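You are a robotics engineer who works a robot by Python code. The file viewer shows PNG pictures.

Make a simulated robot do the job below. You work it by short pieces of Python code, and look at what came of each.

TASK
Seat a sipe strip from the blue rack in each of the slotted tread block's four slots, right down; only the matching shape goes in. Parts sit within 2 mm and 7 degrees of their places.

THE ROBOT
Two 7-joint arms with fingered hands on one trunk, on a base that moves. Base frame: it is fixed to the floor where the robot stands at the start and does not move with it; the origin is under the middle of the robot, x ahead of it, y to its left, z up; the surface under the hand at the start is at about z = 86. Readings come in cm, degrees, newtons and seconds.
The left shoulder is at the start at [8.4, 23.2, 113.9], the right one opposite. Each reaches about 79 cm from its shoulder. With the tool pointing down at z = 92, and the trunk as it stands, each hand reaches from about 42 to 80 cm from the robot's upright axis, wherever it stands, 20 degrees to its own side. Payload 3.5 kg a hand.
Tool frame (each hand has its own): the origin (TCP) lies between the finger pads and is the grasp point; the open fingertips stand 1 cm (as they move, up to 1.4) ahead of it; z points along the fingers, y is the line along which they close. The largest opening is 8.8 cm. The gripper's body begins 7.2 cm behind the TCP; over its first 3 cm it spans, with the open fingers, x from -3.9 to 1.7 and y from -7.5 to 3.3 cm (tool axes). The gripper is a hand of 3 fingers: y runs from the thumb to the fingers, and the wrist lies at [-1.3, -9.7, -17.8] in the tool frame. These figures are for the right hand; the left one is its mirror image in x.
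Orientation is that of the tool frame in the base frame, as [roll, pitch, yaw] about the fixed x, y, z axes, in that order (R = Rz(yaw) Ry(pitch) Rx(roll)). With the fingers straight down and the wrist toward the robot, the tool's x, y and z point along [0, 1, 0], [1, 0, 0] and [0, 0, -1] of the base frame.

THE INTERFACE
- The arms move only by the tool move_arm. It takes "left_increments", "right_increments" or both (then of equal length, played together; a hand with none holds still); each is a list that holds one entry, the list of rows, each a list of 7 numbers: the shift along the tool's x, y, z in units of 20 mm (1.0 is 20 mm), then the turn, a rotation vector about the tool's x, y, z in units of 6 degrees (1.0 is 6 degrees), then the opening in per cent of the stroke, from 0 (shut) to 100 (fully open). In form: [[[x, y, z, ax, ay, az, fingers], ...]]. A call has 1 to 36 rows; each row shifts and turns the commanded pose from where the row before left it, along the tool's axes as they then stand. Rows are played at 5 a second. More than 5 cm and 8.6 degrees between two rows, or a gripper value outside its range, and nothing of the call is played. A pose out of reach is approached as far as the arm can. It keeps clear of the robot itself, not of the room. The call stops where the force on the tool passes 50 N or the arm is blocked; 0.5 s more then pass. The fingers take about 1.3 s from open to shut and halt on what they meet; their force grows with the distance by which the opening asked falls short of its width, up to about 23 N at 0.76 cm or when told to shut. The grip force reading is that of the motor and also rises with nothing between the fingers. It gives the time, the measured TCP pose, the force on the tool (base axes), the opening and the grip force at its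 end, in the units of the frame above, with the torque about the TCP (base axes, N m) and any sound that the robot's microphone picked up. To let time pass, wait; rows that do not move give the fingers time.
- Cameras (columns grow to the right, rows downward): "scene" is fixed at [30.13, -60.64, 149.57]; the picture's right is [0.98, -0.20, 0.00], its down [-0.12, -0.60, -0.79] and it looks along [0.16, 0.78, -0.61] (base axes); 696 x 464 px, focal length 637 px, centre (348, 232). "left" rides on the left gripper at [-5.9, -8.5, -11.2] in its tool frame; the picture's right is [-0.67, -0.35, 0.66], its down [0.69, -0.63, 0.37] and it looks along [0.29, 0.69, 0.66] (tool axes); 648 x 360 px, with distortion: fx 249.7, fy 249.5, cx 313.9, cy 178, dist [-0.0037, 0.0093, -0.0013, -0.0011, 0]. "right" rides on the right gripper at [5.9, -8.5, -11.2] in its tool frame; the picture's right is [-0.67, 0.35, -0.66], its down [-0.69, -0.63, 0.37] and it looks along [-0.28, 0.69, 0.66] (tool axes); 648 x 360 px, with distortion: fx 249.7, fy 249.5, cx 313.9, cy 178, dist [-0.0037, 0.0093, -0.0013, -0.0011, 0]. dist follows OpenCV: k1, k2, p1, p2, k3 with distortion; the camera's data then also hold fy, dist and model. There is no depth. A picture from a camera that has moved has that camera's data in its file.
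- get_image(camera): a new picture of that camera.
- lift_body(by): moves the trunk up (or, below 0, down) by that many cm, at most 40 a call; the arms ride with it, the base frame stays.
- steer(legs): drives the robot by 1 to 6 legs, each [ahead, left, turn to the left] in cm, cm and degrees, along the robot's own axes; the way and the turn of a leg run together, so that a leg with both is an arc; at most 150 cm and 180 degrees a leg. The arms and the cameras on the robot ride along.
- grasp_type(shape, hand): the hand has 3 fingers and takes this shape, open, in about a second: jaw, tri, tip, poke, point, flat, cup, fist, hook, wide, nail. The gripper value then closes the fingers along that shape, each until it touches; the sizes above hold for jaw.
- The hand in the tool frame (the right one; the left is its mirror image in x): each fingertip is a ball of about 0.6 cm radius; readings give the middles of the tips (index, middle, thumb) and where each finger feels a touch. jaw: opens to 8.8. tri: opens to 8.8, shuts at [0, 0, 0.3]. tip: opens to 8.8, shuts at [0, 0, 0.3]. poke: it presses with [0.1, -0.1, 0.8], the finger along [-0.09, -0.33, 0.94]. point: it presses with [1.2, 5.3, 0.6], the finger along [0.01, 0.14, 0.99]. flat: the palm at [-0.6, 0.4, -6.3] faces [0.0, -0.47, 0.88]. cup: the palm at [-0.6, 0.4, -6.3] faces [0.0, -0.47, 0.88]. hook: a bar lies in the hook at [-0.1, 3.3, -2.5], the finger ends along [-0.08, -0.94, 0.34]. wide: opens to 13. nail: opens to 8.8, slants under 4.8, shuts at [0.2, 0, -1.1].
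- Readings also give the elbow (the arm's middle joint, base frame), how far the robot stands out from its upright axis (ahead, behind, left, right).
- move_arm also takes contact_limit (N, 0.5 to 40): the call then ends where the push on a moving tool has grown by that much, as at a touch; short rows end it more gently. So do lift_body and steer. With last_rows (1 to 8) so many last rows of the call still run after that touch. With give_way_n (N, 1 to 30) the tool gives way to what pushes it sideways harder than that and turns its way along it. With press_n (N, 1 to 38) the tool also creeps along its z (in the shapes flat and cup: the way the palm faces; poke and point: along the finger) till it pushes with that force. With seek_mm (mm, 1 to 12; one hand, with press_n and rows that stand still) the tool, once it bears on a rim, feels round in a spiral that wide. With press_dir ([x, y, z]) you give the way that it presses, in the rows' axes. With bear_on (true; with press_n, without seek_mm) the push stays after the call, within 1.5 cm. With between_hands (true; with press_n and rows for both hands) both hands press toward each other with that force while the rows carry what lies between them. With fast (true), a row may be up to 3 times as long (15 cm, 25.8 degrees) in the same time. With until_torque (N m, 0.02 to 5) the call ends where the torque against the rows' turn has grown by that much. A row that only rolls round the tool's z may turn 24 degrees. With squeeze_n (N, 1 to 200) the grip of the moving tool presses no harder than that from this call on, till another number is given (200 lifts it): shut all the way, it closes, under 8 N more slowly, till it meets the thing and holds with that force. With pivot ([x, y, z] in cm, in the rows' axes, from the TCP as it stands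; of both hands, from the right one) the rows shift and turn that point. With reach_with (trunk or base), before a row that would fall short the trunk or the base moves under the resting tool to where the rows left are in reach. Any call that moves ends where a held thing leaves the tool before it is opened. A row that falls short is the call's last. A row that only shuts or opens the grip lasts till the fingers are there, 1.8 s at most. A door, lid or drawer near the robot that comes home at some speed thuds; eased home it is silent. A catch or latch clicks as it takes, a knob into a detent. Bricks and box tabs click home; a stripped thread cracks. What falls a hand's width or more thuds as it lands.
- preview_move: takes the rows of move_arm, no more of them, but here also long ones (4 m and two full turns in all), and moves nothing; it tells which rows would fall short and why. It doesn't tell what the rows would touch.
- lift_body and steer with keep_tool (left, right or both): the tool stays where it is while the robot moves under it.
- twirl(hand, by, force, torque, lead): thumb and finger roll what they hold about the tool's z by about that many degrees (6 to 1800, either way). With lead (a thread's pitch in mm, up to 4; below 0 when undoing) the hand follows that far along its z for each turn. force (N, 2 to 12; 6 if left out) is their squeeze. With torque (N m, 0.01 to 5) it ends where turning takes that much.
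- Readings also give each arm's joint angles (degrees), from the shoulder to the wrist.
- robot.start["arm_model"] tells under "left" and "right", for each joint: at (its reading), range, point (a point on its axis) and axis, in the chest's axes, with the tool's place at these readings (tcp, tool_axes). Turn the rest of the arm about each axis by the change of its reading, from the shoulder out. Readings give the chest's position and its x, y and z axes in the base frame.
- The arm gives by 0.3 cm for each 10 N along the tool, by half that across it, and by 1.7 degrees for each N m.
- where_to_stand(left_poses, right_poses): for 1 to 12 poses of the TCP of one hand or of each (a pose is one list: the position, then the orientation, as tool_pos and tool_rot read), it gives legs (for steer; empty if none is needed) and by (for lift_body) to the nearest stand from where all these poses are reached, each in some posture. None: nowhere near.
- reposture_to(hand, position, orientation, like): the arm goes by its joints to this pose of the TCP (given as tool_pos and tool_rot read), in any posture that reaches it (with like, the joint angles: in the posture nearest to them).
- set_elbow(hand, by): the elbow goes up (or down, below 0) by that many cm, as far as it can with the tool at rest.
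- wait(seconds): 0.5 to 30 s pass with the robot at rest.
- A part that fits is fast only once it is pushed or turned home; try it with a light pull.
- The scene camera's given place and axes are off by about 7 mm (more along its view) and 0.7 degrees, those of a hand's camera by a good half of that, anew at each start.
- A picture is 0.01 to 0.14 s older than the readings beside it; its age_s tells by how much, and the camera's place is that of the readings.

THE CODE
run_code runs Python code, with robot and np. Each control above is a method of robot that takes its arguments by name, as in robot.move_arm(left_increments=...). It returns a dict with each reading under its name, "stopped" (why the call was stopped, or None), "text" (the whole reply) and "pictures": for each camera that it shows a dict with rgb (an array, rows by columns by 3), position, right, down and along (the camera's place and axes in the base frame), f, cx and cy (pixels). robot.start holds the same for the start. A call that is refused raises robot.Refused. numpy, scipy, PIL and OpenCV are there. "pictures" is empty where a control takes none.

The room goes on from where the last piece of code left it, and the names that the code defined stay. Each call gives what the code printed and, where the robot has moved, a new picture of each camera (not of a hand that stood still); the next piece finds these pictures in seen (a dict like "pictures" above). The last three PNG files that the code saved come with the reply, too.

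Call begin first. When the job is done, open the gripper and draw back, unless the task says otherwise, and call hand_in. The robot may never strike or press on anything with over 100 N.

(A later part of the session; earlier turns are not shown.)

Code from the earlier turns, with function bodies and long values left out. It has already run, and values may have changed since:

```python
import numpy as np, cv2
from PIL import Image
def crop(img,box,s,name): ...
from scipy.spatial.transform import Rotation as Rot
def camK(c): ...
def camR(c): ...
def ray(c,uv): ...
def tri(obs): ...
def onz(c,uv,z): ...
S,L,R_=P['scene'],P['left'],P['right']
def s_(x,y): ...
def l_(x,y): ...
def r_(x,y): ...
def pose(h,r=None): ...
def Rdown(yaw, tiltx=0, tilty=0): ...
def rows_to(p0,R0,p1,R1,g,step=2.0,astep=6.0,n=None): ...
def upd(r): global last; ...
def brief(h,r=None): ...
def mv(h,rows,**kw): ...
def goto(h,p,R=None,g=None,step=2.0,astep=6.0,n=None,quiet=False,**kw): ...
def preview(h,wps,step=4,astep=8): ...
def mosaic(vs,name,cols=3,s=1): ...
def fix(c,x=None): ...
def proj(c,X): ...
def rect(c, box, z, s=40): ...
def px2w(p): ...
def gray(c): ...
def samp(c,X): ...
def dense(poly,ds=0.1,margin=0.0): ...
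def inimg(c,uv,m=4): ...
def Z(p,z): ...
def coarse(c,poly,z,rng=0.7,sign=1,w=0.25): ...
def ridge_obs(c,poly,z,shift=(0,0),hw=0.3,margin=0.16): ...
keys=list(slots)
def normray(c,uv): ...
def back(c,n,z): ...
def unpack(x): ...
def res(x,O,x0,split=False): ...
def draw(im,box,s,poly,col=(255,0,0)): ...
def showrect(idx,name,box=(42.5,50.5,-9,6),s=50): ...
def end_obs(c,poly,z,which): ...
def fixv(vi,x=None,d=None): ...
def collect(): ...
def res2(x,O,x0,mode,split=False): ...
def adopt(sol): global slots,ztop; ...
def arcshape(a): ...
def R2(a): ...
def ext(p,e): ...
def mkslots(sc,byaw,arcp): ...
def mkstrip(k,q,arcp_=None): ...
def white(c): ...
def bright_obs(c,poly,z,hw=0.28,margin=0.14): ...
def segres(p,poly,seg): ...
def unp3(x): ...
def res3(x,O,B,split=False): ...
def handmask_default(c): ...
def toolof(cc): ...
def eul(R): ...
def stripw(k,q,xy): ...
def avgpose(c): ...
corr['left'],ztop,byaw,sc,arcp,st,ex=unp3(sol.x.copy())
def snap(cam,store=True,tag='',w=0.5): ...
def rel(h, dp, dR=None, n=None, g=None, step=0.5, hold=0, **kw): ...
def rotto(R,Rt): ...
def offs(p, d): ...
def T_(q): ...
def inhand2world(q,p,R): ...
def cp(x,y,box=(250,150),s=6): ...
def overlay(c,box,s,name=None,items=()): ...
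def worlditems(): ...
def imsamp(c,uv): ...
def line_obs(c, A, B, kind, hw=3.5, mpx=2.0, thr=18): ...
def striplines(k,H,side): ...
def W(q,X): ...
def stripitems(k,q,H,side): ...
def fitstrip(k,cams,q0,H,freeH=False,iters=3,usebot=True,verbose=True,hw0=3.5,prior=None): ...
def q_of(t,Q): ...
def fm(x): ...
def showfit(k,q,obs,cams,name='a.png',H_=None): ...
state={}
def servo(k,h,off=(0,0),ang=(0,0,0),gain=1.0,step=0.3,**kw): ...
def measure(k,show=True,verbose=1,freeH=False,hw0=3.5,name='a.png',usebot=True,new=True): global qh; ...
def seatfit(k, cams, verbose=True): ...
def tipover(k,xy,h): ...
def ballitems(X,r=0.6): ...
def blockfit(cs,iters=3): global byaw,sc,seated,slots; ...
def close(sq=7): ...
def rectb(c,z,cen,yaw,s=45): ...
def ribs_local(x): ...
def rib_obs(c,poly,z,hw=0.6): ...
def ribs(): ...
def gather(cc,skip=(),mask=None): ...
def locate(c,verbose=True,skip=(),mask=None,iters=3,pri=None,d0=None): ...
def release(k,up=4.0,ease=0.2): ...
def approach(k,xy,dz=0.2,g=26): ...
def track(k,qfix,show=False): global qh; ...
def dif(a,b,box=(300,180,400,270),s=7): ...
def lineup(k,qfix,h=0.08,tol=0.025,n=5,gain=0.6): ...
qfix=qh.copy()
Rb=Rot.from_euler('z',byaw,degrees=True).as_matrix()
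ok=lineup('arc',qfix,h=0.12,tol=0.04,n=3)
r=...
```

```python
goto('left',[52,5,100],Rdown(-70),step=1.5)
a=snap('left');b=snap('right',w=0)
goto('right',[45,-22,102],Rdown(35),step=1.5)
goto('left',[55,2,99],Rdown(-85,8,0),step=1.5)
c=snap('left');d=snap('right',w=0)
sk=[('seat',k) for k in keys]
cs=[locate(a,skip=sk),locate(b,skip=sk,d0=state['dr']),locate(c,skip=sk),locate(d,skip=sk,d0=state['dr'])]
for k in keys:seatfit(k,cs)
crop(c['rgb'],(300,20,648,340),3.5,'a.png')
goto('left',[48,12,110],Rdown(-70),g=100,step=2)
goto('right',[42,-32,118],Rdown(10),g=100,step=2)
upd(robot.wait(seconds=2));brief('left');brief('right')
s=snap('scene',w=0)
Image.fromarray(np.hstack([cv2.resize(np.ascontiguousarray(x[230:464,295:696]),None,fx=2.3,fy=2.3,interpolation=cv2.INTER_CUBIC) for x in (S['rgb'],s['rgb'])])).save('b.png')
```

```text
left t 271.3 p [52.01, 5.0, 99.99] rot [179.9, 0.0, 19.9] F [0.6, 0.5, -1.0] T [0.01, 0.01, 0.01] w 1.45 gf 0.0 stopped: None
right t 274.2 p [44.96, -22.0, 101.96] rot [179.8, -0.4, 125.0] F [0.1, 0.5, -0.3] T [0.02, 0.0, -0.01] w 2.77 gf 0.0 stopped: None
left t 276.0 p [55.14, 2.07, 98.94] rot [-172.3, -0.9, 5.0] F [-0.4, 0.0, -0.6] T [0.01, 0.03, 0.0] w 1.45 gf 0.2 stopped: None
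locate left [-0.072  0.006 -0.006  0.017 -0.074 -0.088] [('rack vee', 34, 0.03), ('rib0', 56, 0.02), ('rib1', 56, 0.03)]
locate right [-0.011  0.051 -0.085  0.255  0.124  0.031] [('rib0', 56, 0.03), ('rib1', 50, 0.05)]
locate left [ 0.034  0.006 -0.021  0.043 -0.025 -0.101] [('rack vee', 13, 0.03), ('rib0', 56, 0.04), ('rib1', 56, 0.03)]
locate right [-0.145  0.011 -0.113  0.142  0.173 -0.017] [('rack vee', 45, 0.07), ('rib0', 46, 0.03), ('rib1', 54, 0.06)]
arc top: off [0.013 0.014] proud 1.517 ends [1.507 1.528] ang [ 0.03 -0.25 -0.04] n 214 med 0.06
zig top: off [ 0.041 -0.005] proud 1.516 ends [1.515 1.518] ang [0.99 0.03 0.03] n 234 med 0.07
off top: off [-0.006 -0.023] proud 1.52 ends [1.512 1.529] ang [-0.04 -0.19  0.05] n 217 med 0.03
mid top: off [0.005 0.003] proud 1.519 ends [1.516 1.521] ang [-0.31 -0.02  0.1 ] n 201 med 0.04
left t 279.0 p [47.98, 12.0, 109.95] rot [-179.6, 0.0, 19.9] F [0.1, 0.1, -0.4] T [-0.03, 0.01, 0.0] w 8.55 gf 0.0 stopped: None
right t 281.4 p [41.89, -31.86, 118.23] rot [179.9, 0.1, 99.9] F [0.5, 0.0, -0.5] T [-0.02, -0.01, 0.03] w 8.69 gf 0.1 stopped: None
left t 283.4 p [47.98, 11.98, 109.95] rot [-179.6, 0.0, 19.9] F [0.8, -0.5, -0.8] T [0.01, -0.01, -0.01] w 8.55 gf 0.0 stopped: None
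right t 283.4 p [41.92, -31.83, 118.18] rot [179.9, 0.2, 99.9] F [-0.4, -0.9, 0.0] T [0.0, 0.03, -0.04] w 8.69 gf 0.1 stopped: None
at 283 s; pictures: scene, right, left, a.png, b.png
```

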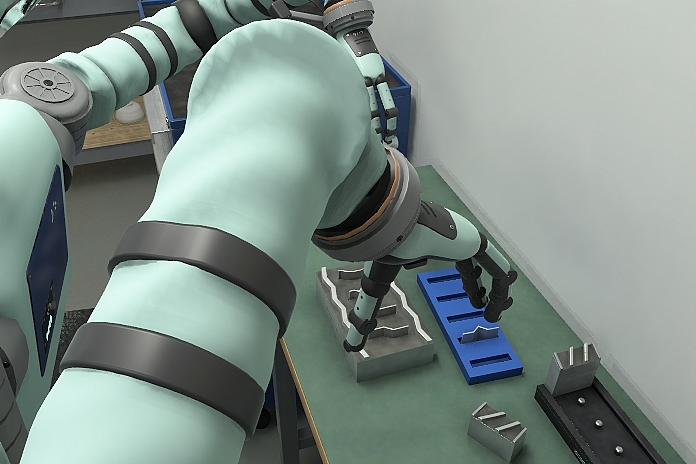

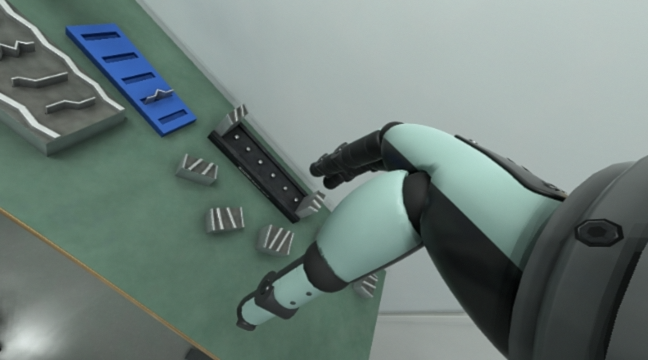

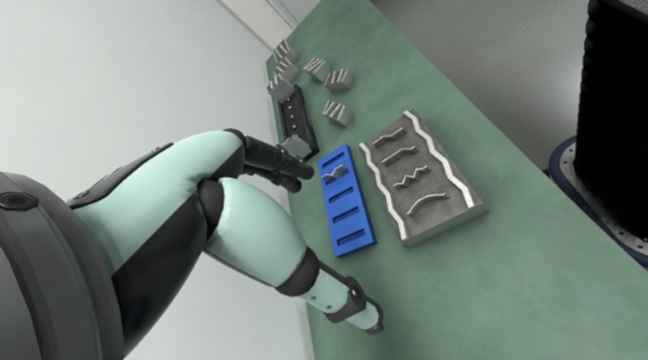

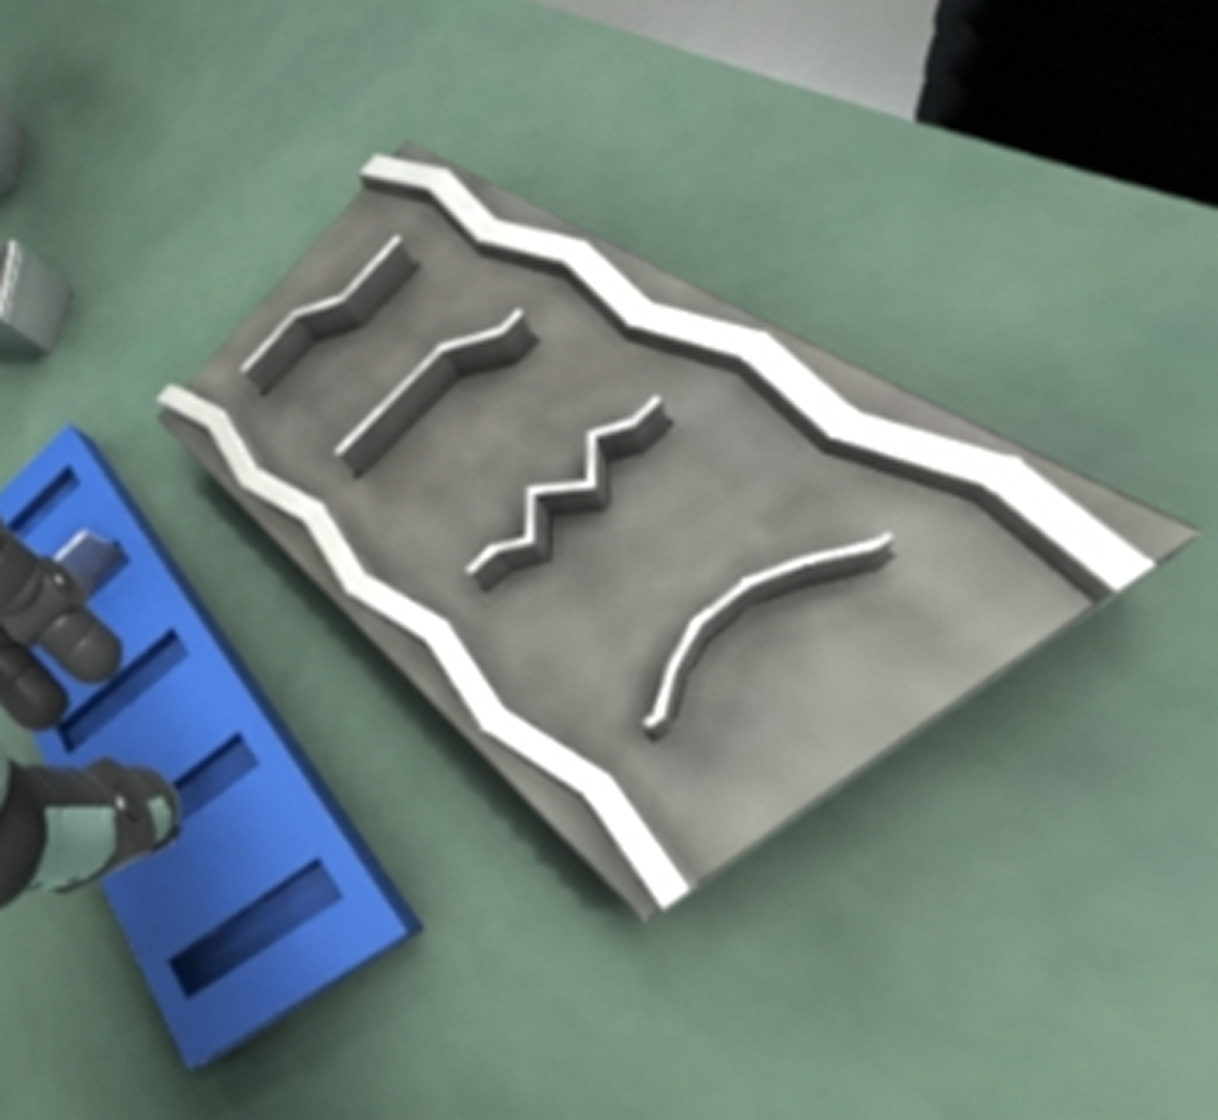

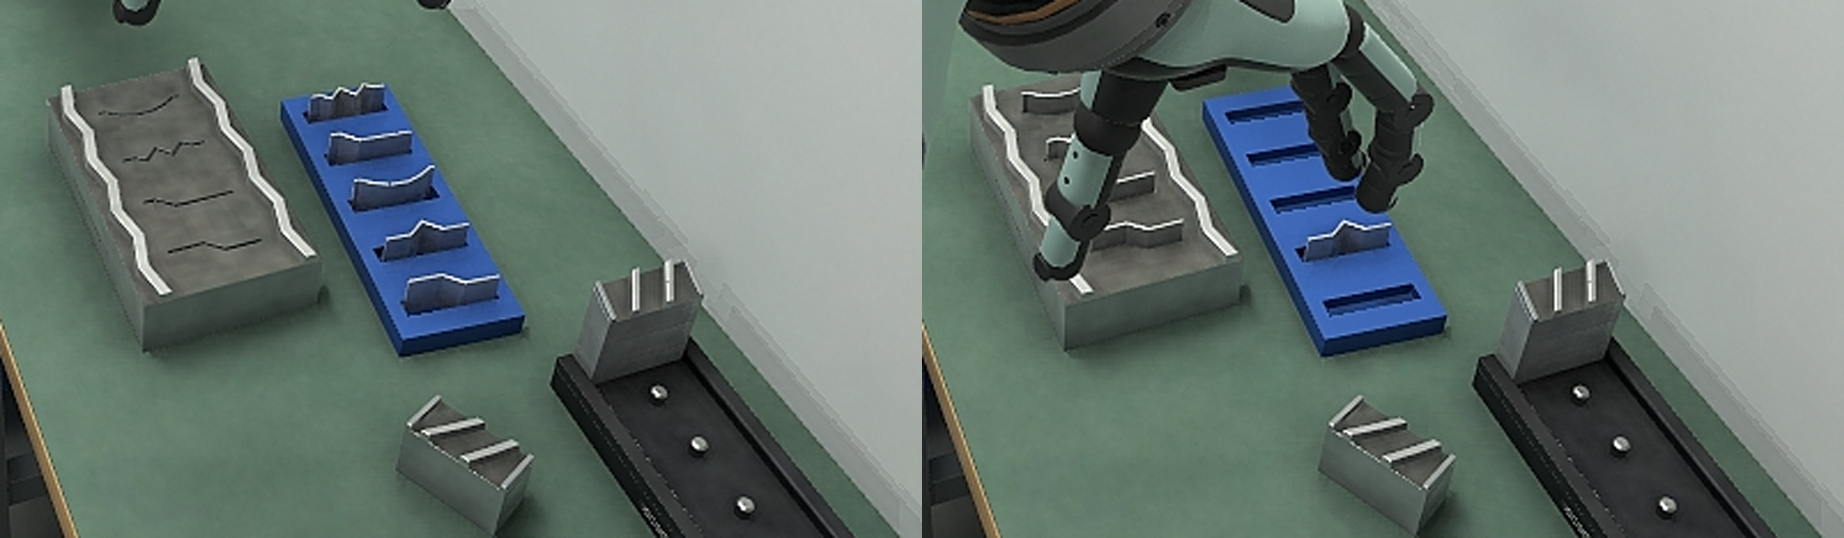

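Request:
hand_in()

```text
Handed in.
```

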